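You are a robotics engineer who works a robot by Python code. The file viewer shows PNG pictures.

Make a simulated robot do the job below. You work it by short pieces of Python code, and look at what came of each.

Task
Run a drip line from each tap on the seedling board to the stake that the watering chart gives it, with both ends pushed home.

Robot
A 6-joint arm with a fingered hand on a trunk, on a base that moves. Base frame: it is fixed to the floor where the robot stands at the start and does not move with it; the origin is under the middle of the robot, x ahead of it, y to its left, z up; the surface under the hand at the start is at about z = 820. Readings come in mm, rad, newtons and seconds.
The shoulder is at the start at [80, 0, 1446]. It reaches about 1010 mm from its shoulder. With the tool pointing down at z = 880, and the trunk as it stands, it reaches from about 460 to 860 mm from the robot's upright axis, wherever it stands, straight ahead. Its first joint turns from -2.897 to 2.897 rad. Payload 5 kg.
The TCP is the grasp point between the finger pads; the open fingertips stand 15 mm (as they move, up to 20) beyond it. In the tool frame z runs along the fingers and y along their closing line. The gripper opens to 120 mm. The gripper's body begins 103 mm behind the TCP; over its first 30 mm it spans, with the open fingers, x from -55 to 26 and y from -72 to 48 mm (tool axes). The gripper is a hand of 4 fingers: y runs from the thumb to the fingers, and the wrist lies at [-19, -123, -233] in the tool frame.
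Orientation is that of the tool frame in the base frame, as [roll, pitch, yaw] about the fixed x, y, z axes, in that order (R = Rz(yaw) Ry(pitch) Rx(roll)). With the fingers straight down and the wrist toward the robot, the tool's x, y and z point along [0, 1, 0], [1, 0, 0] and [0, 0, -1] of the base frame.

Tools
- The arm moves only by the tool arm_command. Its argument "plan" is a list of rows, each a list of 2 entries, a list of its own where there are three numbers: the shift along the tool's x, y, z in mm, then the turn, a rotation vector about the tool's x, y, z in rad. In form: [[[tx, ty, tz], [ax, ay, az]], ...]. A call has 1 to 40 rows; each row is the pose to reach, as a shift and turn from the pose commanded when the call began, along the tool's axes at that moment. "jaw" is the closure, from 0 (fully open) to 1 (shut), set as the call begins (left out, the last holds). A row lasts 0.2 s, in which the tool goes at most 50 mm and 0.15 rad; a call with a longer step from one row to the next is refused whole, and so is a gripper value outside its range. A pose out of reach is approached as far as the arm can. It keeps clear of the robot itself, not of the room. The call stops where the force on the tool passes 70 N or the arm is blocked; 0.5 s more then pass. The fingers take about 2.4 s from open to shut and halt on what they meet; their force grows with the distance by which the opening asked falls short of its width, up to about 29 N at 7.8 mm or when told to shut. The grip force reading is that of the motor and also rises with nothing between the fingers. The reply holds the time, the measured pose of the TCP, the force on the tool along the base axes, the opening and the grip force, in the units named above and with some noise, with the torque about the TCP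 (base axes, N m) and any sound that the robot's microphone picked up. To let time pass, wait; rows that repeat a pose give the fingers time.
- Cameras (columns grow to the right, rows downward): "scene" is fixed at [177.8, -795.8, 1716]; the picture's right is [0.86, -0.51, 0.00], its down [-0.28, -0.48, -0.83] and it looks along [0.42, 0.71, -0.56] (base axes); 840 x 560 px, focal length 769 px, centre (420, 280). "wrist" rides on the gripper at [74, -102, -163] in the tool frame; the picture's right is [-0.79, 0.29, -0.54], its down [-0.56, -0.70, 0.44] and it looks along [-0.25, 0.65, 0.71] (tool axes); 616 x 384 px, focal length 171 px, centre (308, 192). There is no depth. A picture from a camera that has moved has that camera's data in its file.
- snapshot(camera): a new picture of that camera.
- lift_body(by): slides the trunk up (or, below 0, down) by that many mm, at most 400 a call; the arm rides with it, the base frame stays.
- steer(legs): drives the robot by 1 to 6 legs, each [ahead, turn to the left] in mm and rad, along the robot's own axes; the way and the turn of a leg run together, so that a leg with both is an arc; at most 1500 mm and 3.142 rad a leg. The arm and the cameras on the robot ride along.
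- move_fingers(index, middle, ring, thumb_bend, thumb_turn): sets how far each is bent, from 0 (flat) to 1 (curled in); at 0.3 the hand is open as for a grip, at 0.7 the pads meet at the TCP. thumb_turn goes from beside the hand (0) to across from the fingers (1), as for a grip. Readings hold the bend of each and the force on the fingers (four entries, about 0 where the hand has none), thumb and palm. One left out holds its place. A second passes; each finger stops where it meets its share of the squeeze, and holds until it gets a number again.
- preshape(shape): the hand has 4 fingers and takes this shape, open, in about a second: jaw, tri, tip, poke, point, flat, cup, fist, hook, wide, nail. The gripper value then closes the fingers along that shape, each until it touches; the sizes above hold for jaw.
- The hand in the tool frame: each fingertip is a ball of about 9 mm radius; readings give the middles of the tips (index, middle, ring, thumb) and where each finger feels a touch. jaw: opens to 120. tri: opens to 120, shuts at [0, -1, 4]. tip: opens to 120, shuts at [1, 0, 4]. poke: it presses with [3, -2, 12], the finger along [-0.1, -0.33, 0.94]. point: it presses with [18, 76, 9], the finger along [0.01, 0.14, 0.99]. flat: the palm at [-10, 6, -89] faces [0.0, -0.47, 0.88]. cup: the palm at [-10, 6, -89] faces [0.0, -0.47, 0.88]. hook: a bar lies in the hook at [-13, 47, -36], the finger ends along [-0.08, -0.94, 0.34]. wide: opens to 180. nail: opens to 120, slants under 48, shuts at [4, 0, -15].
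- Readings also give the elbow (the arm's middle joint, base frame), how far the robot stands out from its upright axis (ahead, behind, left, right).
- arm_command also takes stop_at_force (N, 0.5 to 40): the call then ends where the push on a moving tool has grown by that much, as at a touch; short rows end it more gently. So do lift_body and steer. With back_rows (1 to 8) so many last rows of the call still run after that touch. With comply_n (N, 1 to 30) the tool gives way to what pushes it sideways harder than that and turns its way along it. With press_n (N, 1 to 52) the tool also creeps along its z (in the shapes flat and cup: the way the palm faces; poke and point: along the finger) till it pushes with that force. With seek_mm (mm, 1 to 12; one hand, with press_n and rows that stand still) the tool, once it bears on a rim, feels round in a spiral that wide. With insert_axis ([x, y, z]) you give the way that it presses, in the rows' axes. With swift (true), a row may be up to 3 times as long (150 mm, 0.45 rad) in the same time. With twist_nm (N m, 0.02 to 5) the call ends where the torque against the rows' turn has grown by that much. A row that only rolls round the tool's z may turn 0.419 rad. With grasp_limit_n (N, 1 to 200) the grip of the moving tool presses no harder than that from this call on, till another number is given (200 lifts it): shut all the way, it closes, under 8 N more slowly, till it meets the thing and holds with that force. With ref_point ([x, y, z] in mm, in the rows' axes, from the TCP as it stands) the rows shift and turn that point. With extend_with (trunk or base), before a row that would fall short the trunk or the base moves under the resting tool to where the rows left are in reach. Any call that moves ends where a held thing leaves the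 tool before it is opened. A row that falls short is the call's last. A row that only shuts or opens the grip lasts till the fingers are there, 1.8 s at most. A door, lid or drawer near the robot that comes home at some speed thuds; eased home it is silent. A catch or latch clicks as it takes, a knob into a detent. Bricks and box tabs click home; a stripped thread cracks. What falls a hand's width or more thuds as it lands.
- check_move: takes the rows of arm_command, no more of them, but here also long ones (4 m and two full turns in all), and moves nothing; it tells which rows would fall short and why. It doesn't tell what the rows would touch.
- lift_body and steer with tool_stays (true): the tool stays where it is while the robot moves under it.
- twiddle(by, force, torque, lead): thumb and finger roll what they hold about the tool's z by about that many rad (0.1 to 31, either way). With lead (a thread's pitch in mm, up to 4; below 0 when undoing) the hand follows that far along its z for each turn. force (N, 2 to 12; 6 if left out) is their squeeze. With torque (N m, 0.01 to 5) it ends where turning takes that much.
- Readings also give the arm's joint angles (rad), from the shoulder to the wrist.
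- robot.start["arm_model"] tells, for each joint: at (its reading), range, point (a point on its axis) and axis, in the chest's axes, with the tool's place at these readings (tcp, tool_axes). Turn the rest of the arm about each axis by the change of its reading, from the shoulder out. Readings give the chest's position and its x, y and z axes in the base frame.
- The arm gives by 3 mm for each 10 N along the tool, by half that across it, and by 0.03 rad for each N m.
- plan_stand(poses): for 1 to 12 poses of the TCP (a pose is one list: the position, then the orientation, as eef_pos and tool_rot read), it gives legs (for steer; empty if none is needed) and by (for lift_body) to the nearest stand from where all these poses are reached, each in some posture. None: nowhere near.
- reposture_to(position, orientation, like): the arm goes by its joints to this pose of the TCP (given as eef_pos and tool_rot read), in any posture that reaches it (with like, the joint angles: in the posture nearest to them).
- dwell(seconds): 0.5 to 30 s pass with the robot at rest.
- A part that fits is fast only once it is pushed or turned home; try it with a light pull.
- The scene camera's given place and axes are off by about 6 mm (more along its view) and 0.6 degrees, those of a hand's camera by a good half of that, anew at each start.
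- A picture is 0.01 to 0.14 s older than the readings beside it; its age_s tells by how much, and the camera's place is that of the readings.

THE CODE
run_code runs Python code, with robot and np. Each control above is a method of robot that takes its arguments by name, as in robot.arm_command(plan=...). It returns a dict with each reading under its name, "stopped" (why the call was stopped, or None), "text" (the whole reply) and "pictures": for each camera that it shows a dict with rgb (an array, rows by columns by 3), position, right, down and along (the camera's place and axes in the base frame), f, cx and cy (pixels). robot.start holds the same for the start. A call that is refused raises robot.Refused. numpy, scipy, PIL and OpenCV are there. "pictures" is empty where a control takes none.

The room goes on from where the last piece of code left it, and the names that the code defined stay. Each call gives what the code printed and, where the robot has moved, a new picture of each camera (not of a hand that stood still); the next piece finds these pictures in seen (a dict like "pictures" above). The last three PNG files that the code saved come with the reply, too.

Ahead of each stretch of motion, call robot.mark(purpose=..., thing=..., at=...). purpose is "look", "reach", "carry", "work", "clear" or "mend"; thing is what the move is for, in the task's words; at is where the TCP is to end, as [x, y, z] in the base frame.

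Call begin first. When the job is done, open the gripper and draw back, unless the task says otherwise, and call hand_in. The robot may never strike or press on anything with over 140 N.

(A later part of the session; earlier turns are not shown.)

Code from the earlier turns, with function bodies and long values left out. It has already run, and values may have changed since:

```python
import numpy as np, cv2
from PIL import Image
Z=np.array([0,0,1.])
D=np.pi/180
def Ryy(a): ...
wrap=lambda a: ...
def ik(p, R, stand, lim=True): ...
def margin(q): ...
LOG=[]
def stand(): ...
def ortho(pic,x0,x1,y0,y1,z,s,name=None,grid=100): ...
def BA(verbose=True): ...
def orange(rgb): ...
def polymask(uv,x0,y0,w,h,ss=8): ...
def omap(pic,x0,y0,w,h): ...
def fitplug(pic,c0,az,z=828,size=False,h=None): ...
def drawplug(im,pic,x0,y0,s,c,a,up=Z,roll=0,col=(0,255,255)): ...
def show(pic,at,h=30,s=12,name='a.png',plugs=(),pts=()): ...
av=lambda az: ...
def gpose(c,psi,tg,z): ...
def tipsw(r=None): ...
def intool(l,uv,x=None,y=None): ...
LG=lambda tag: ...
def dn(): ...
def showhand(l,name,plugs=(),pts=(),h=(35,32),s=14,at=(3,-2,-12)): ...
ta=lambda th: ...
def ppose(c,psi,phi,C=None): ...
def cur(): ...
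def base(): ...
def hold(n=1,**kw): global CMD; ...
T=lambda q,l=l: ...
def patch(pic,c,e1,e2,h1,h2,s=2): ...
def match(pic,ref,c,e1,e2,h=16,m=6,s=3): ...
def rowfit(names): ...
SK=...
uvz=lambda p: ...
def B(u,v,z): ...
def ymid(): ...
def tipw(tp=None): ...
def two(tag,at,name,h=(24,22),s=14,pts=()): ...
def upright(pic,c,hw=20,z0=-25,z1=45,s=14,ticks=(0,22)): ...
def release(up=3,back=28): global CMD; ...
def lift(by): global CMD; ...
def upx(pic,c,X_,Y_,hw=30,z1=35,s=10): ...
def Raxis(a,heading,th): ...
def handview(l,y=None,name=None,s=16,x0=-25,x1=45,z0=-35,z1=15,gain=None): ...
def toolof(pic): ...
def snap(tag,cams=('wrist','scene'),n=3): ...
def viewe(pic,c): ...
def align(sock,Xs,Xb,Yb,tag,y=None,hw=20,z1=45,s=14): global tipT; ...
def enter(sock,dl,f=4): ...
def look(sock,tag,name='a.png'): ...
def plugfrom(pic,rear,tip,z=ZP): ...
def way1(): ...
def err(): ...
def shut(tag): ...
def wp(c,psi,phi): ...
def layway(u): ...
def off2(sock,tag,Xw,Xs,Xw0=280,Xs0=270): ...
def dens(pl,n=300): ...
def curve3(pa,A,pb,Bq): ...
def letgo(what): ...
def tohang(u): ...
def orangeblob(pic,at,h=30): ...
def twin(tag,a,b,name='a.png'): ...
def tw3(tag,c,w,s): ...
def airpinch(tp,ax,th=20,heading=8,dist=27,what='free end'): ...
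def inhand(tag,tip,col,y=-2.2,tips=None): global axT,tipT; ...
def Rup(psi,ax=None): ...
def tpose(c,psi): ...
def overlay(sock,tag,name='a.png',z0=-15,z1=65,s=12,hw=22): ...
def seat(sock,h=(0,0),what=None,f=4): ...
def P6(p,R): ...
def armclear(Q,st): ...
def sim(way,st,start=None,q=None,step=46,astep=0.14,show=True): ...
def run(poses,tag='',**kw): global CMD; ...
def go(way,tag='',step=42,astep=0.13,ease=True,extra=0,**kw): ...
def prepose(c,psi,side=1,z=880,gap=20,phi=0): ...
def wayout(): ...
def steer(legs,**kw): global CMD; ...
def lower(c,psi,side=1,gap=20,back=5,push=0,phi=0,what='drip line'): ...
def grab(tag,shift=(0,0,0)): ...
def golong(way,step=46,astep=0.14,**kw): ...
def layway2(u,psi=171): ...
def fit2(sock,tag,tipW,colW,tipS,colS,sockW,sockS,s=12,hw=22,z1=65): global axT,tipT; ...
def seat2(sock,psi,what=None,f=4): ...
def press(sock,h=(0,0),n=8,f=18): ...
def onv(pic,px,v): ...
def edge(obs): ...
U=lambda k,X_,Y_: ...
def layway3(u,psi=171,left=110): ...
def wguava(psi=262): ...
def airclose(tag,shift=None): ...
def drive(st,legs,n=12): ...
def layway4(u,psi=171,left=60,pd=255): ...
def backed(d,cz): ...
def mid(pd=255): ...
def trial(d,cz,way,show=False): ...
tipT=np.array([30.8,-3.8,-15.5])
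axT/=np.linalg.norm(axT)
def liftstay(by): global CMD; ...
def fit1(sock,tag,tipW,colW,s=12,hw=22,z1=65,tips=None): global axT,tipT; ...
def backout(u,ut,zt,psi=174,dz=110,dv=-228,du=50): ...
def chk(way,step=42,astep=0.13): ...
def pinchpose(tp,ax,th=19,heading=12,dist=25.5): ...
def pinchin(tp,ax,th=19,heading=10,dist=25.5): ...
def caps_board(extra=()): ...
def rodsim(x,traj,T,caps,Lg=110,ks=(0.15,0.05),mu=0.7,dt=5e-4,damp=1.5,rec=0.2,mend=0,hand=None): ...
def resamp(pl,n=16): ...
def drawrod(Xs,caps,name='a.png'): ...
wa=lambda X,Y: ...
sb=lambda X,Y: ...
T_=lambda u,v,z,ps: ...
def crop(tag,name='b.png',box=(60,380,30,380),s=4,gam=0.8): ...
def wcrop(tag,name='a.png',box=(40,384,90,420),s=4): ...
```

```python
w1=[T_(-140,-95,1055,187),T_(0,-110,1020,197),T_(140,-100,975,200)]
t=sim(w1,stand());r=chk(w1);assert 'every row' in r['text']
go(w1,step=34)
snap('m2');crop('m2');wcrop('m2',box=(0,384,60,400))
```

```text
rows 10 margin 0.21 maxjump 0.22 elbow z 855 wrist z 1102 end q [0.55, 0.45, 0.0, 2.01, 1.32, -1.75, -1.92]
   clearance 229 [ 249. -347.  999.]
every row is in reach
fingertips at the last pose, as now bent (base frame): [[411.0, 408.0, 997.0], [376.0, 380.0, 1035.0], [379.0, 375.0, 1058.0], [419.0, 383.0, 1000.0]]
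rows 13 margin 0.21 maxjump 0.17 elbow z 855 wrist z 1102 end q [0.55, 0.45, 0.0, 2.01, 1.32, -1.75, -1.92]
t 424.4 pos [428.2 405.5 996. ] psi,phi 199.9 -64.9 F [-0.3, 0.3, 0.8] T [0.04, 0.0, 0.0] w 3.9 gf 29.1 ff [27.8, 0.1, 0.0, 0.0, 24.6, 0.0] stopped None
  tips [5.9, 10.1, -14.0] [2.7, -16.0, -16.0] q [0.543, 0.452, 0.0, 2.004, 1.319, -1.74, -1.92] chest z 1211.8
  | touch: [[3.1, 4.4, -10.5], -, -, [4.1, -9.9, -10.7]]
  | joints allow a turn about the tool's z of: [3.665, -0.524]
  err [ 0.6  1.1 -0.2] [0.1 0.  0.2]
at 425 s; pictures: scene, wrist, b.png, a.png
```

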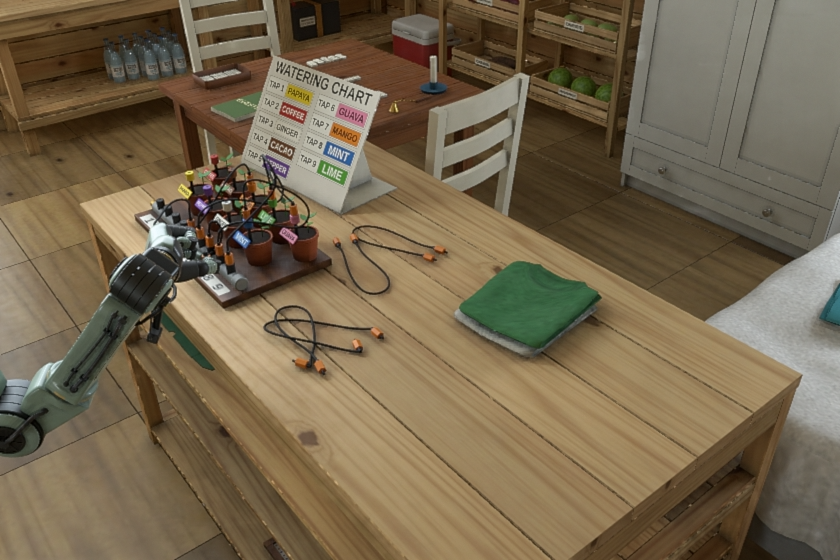

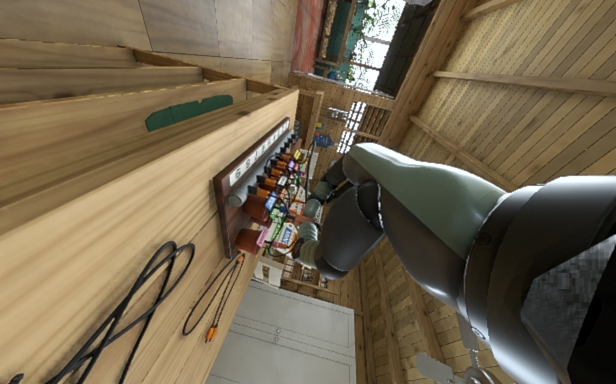

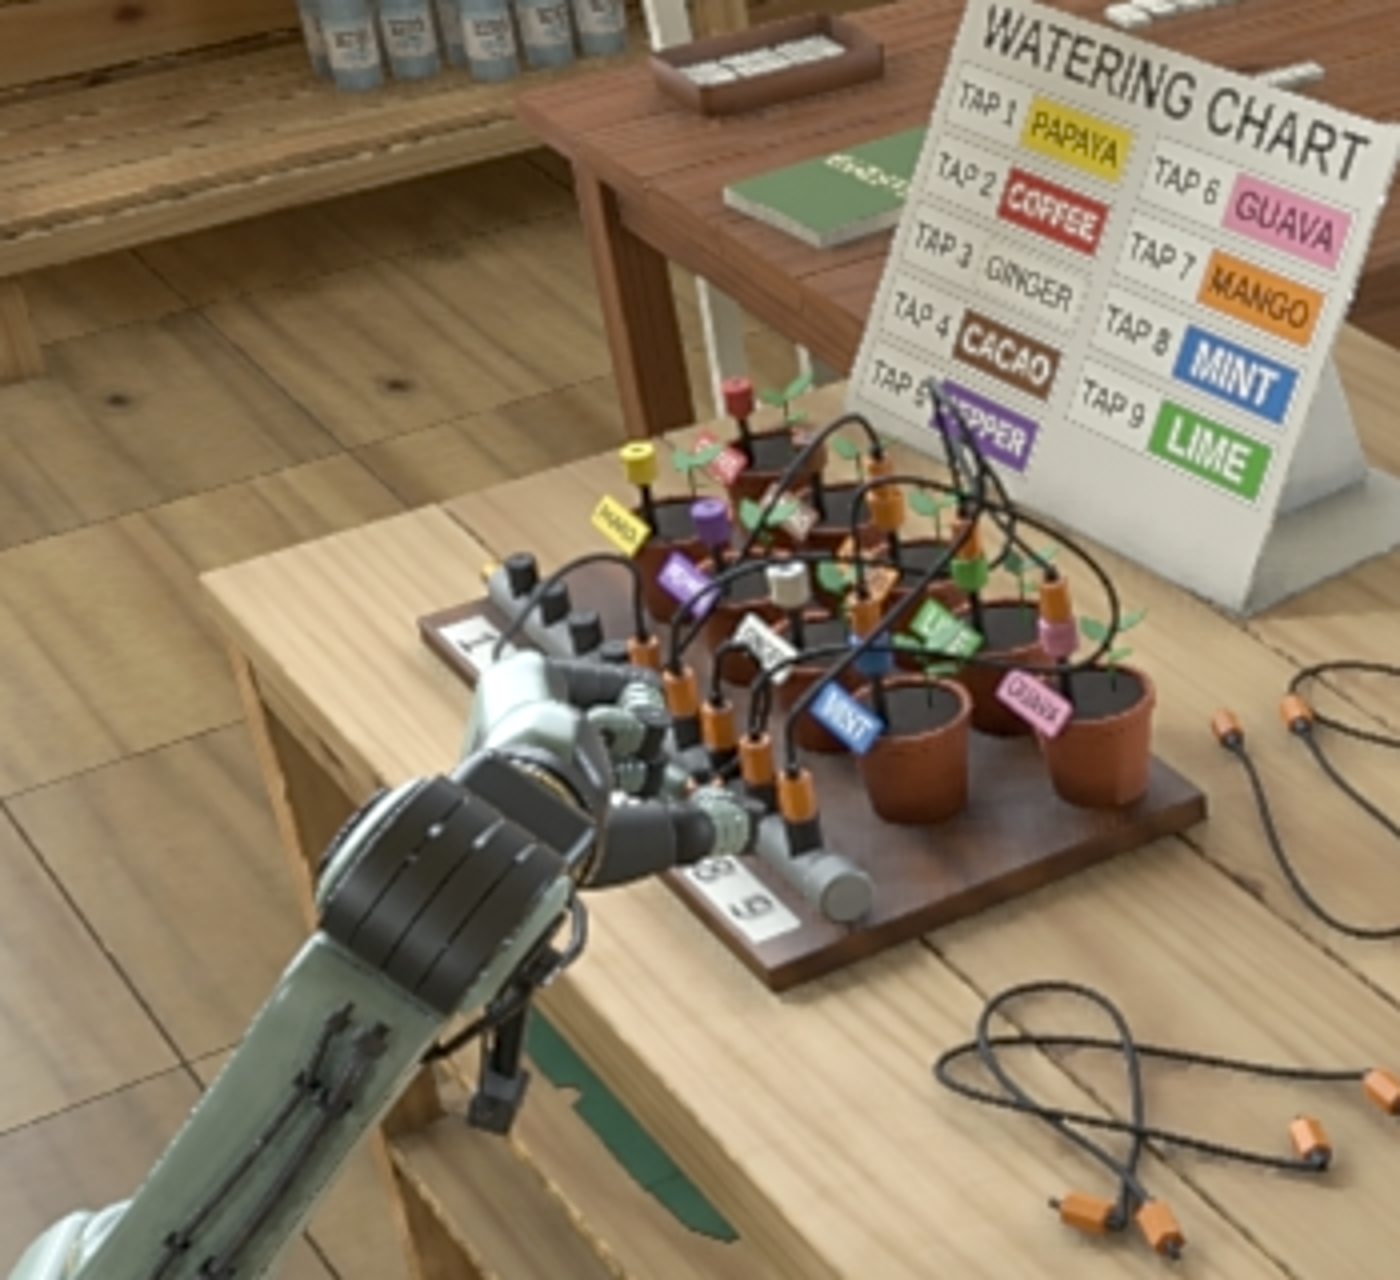

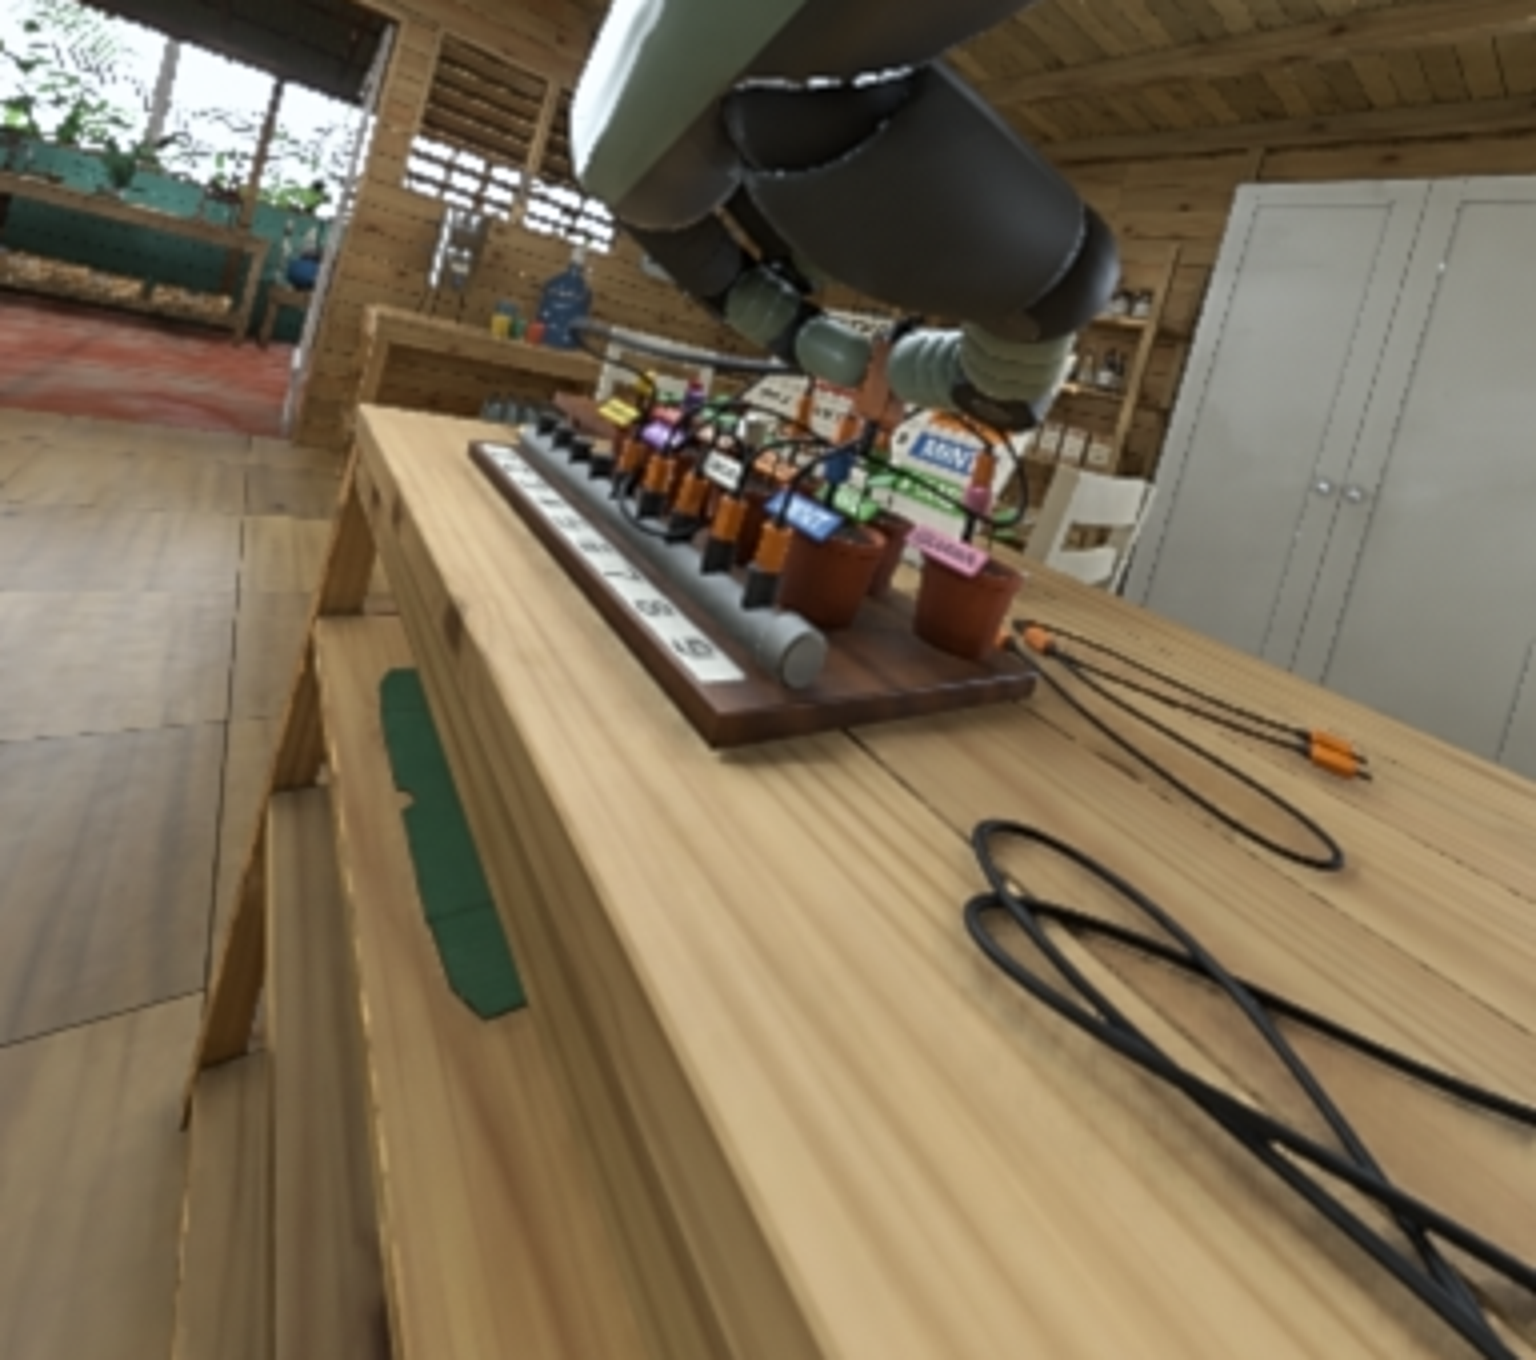

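```python
ims=[handview(LG(t),y=-3,s=10) for t in ('hg5d','abpep2','m1','m2')]
Image.fromarray(np.vstack([np.hstack(ims[:2]),np.hstack(ims[2:])])).save('a.png')
ims=[]
for t in ('hg5d','abpep2','m1','m2'):
    l=LG(t);c=l['pos']+l['R']@[4,-3,-15];im=upright(l['pics']['scene'],c,hw=35,z0=-45,z1=35,s=8,ticks=(0,)).astype(float)
    ims.append((255*(im/220).clip(0,1)**0.65).astype(np.uint8))
Image.fromarray(np.vstack([np.hstack(ims[:2]),np.hstack(ims[2:])])).save('b.png')
```

```text
Traceback (most recent call last):
  File "code198", line 5, in <module>
    l=LG(t);c=l['pos']+l['R']@[4,-3,-15];im=upright(l['pics']['scene'],c,hw=35,z0=-45,z1=35,s=8,ticks=(0,)).astype(float)
                                                    ~~~~~~~~~^^^^^^^^^
KeyError: 'scene'
at 425 s; pictures: a.png
```

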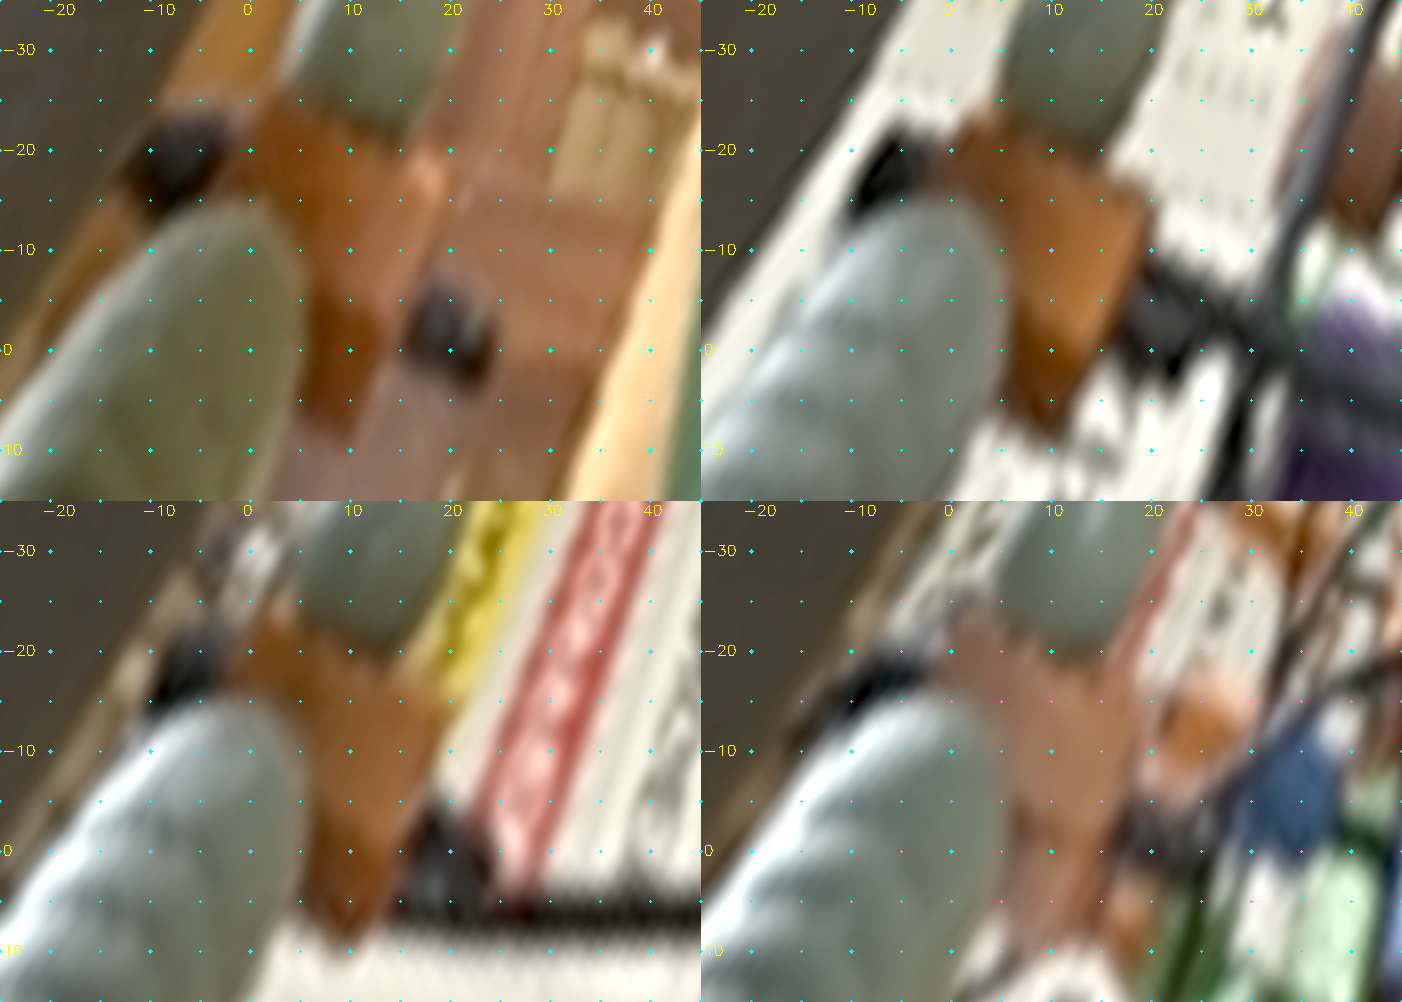

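```python
w2=[T_(30,-75,1010,192),T_(-50,-95,1020,178)]
w3=[T_(-130,-135,1025,160),T_(-235,-90,1020,138),T_(-258,5,1012,128),T_(-233,58,990,128),tpose(SK['pepper']+13*Z,128)]
t=sim(w2+w3,stand());r=chk(w2+w3);assert 'every row' in r['text']
go(w2,step=30)
snap('m3');crop('m3');wcrop('m3',box=(0,384,60,400))
```

```text
rows 15 margin 0.10 maxjump 0.34 elbow z 842 wrist z 1085 end q [-0.67, 0.81, 0.0, 1.24, -1.01, -1.23, -0.33]
   clearance 109 [-328. -137. 1085.]
every row is in reach
fingertips at the last pose, as now bent (base frame): [[543.0, 794.0, 980.0], [505.0, 819.0, 1018.0], [501.0, 815.0, 1041.0], [521.0, 779.0, 983.0]]
rows 8 margin 0.17 maxjump 0.20 elbow z 846 wrist z 1108 end q [-0.07, 0.37, 0.0, 2.4, 0.46, -1.53, -1.4]
t 427.4 pos [ 409.1  588.6 1041.5] psi,phi 178.0 -65.0 F [-0.5, 0.2, -0.8] T [-0.01, 0.0, -0.03] w 3.7 gf 28.5 ff [27.8, 0.0, 0.0, 0.0, 24.7, 0.1] stopped None
  tips [5.9, 10.1, -14.0] [2.1, -14.9, -17.6] q [-0.072, 0.365, 0.0, 2.398, 0.466, -1.524, -1.401] chest z 1211.8
  | touch: [[3.0, 3.5, -10.5], -, -, [3.7, -9.7, -10.7]]
  | joints allow a turn about the tool's z of: [3.316, -0.524]
  err [0.8 0.1 0.3] [-0.1 -0.   0.1]
at 428 s; pictures: scene, wrist, b.png, a.png
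```

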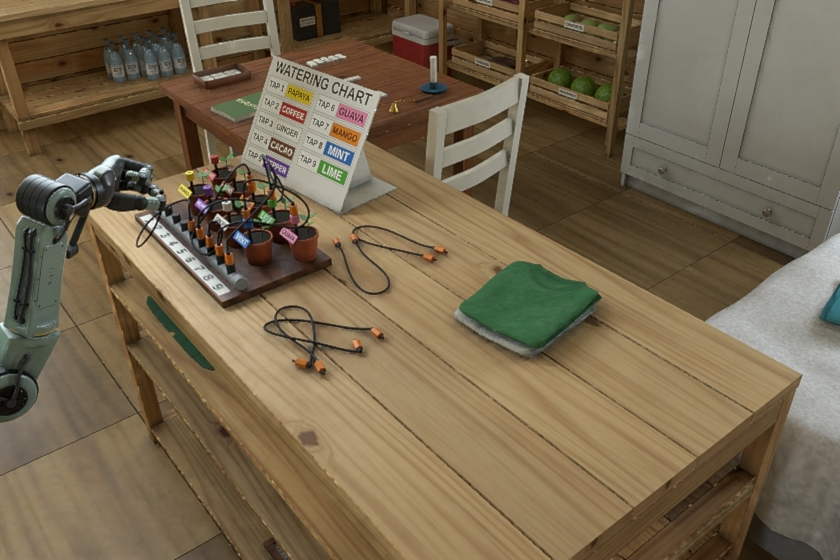

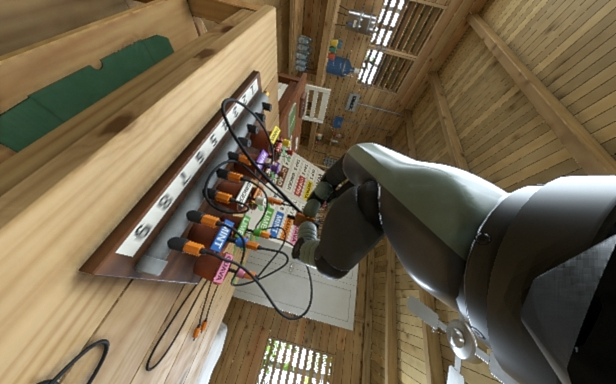

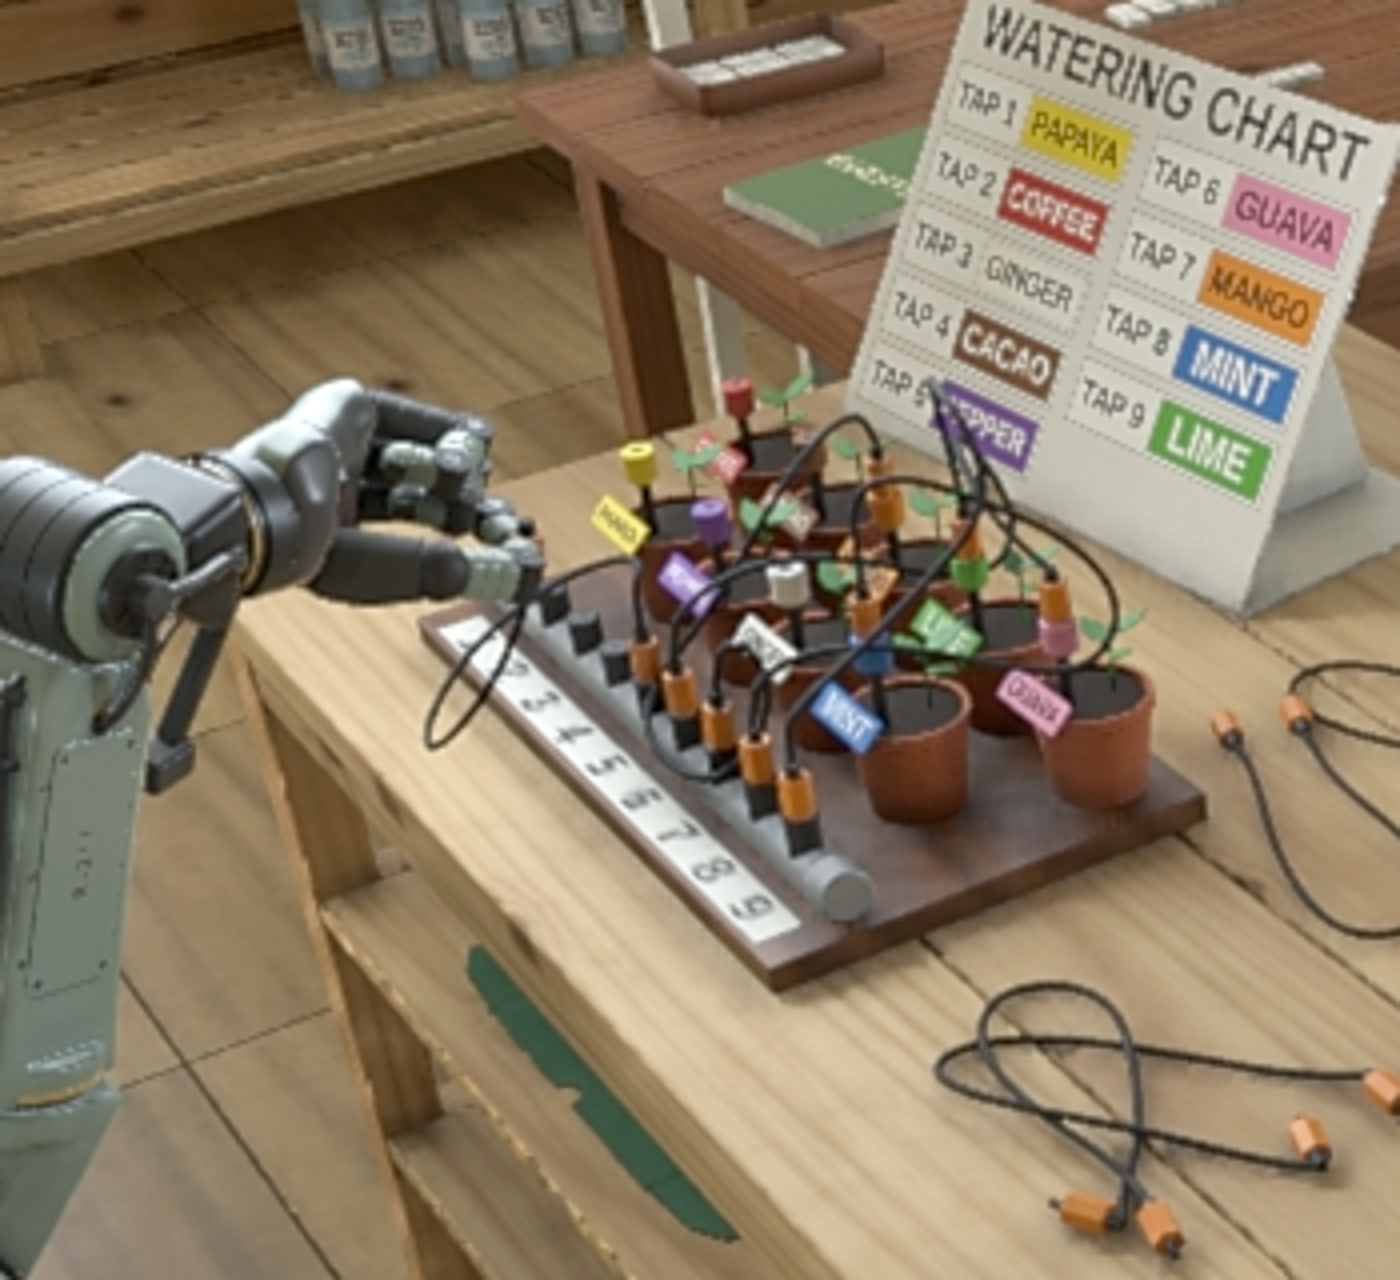

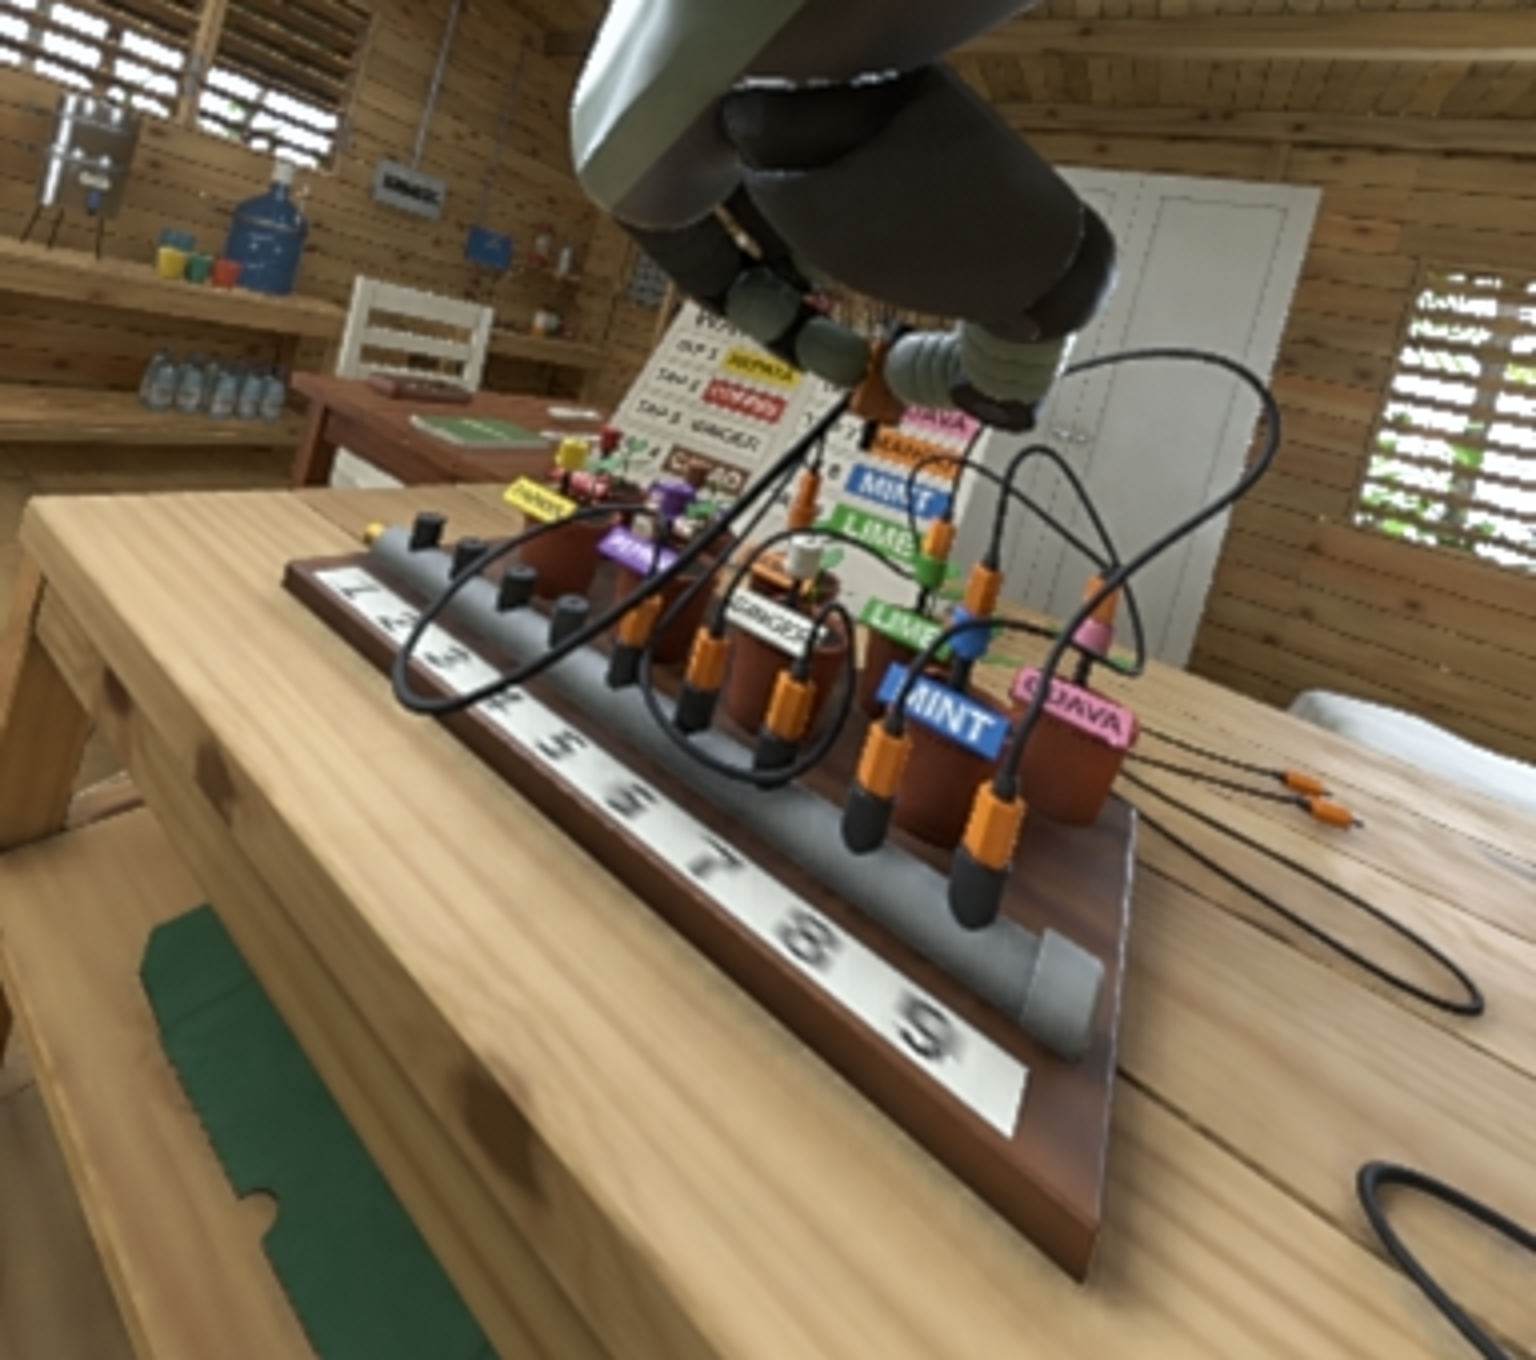

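```python
sb=lambda X,Y:(30+X/4-0.5,60+Y/4-0.5)
l=LG('m3');wa=lambda X,Y:(400-Y/4-0.5,X/4-0.5)
print('m3',uvz(l['pos']+l['R']@(tipT-41*axT)))
curve3(l['pics']['wrist'],[wa(*p) for p in [(657,590),(667,535),(655,509),(600,510),(520,540),(450,590),(410,645),(400,690)]],l['pics']['scene'],[sb(*p) for p in [(643,640),(640,580),(630,557),(580,568),(540,592),(490,635),(450,680),(428,730),(432,748)]])
curve3(l['pics']['wrist'],[wa(*p) for p in [(430,708),(500,685),(600,630),(700,555),(780,470),(850,395)]],l['pics']['scene'],[sb(*p) for p in [(428,730),(432,748),(470,715),(505,665),(525,605),(535,560),(528,520)]])
l=LG('m1');wa=lambda X,Y:(420-Y/4-0.5,40+X/4-0.5)
print('m1',uvz(l['pos']+l['R']@(tipT-41*axT)))
curve3(l['pics']['wrist'],[wa(*p) for p in [(765,940),(795,850),(785,760),(745,700),(690,675),(640,685),(590,720)]],l['pics']['scene'],[sb(*p) for p in [(643,640),(640,585),(660,545),(690,505),(712,480),(690,500),(660,530),(635,545)]])
curve3(l['pics']['wrist'],[wa(*p) for p in [(562,745),(600,690),(650,620),(690,565),(720,525)]],l['pics']['scene'],[sb(*p) for p in [(650,535),(620,545),(590,522),(565,475),(550,425),(525,390),(495,362)]])
l=LG('m2')
Image.fromarray(np.ascontiguousarray(np.rot90(l['pics']['wrist']['rgb'].astype(np.uint8)[130:250,265:335]))).resize((1440,840),Image.BICUBIC).save('a.png')
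crop('m2',box=(180,290,130,240),s=11,gam=0.65)
```

```text
m3 [ -50.   -93.7 1060.9]
[[-171.0, -3.0, 912.0], [-78.0, -136.0, 972.0]]
[[-178.0, 4.0, 937.0], [-98.0, -109.0, 977.0]]
[[-194.0, 8.0, 945.0], [-128.0, -78.0, 973.0]]
[[-224.0, 2.0, 934.0], [-185.0, -43.0, 950.0]]
[[-338.0, 59.0, 869.0], [-220.0, -52.0, 924.0]]
[[-437.0, 93.0, 786.0], [-215.0, -86.0, 907.0]]
[[-197.0, -112.0, 897.0]]
[[-182.0, -123.0, 890.0]]
[[-155.0, -130.0, 899.0], [-161.0, -125.0, 895.0]]
[[-119.0, -139.0, 928.0], [-137.0, -122.0, 914.0]]
[[-114.0, -109.0, 940.0]]
[[-92.0, -97.0, 972.0]]
[[-77.0, -88.0, 1004.0]]
[[-63.0, -85.0, 1032.0]]
m1 [-222.9  -39.1 1069.4]
[[-181.0, 0.0, 907.0]]
[[-180.0, 4.0, 936.0]]
[[-193.0, 27.0, 952.0], [-192.0, 17.0, 956.0]]
[[-218.0, 57.0, 956.0], [-218.0, 55.0, 957.0]]
[]
[[-273.0, 85.0, 933.0], [-273.0, 85.0, 934.0]]
[[-288.0, 73.0, 912.0], [-287.0, 68.0, 914.0]]
[[-289.0, 49.0, 906.0], [-277.0, 25.0, 918.0]]
[[-260.0, 7.0, 953.0]]
[[-245.0, -2.0, 987.0]]
[[-235.0, -7.0, 1011.0]]
[[-227.0, -13.0, 1028.0]]
at 428 s; pictures: a.png, b.png
```

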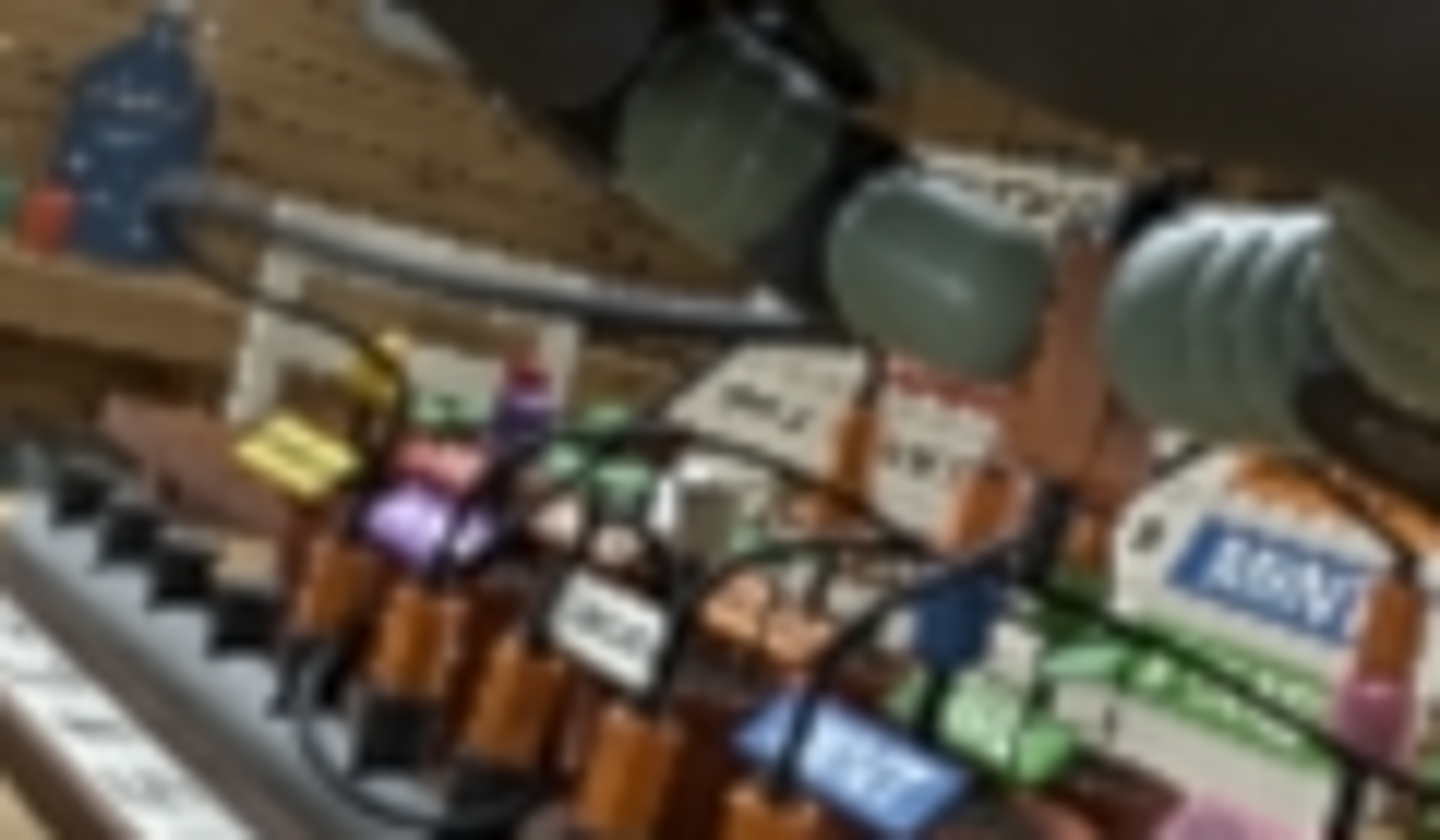

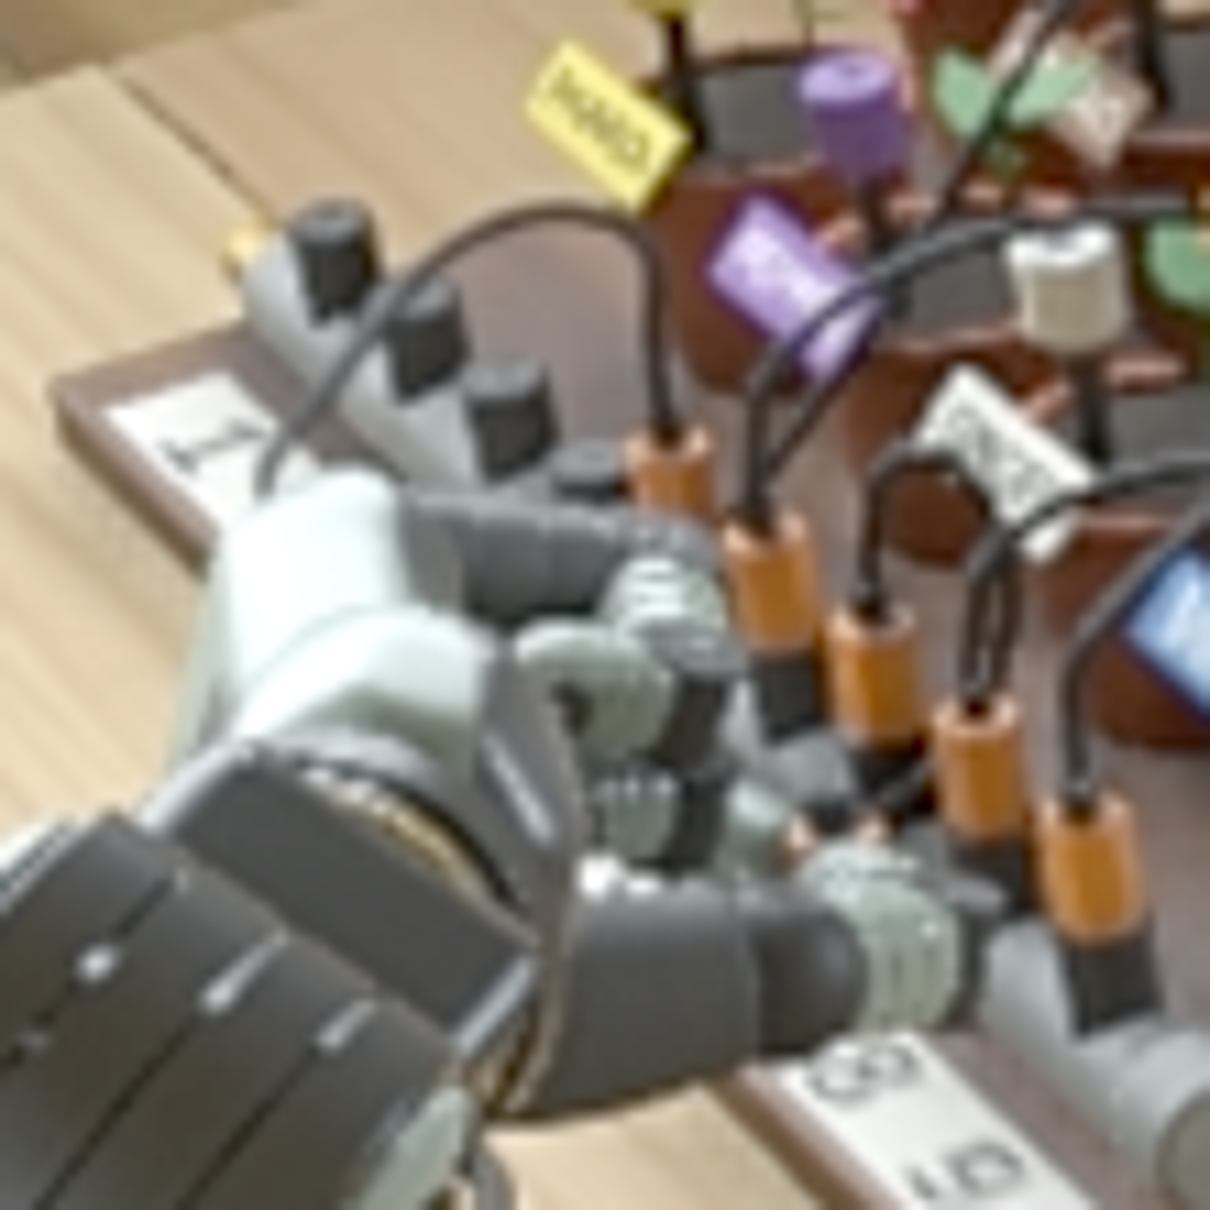

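```python
l=LG('m2');wa=lambda X,Y:(335-Y/12-0.5,130+X/12-0.5);sb2=lambda X,Y:(130+X/11-0.5,180+Y/11-0.5)
print('m2',uvz(l['pos']+l['R']@(tipT-41*axT)))
curve3(l['pics']['wrist'],[wa(*p) for p in [(345,535),(400,420),(385,370),(300,310),(200,260),(165,225),(180,200)]],l['pics']['scene'],[sb2(*p) for p in [(665,440),(655,300),(630,235),(560,212),(470,240),(380,310),(300,420),(262,490),(255,560)]])
print([t for i,t in [(i,l['tag']) for i,l in enumerate(LOG)] if t][:12])
ortho(LG('S1')['pics']['scene'],380,1000,-250,700,822,1.5,name='a.png',grid=50)
```

```text
m2 [ 141.6  -99.3 1014.5]
[]
[[-160.0, -5.0, 939.0]]
[[-186.0, 2.0, 948.0]]
[[-184.0, -26.0, 958.0]]
[[-136.0, -74.0, 967.0]]
[[-100.0, -97.0, 974.0]]
[[-91.0, -99.0, 980.0]]
['start', 'in1', 'in2', 'down1', 'grip1', 'lift1', 'nail_open', 'nail_n', 'nail_n', 'down2', 'wipe', 'down3']
at 428 s; pictures: a.png
```

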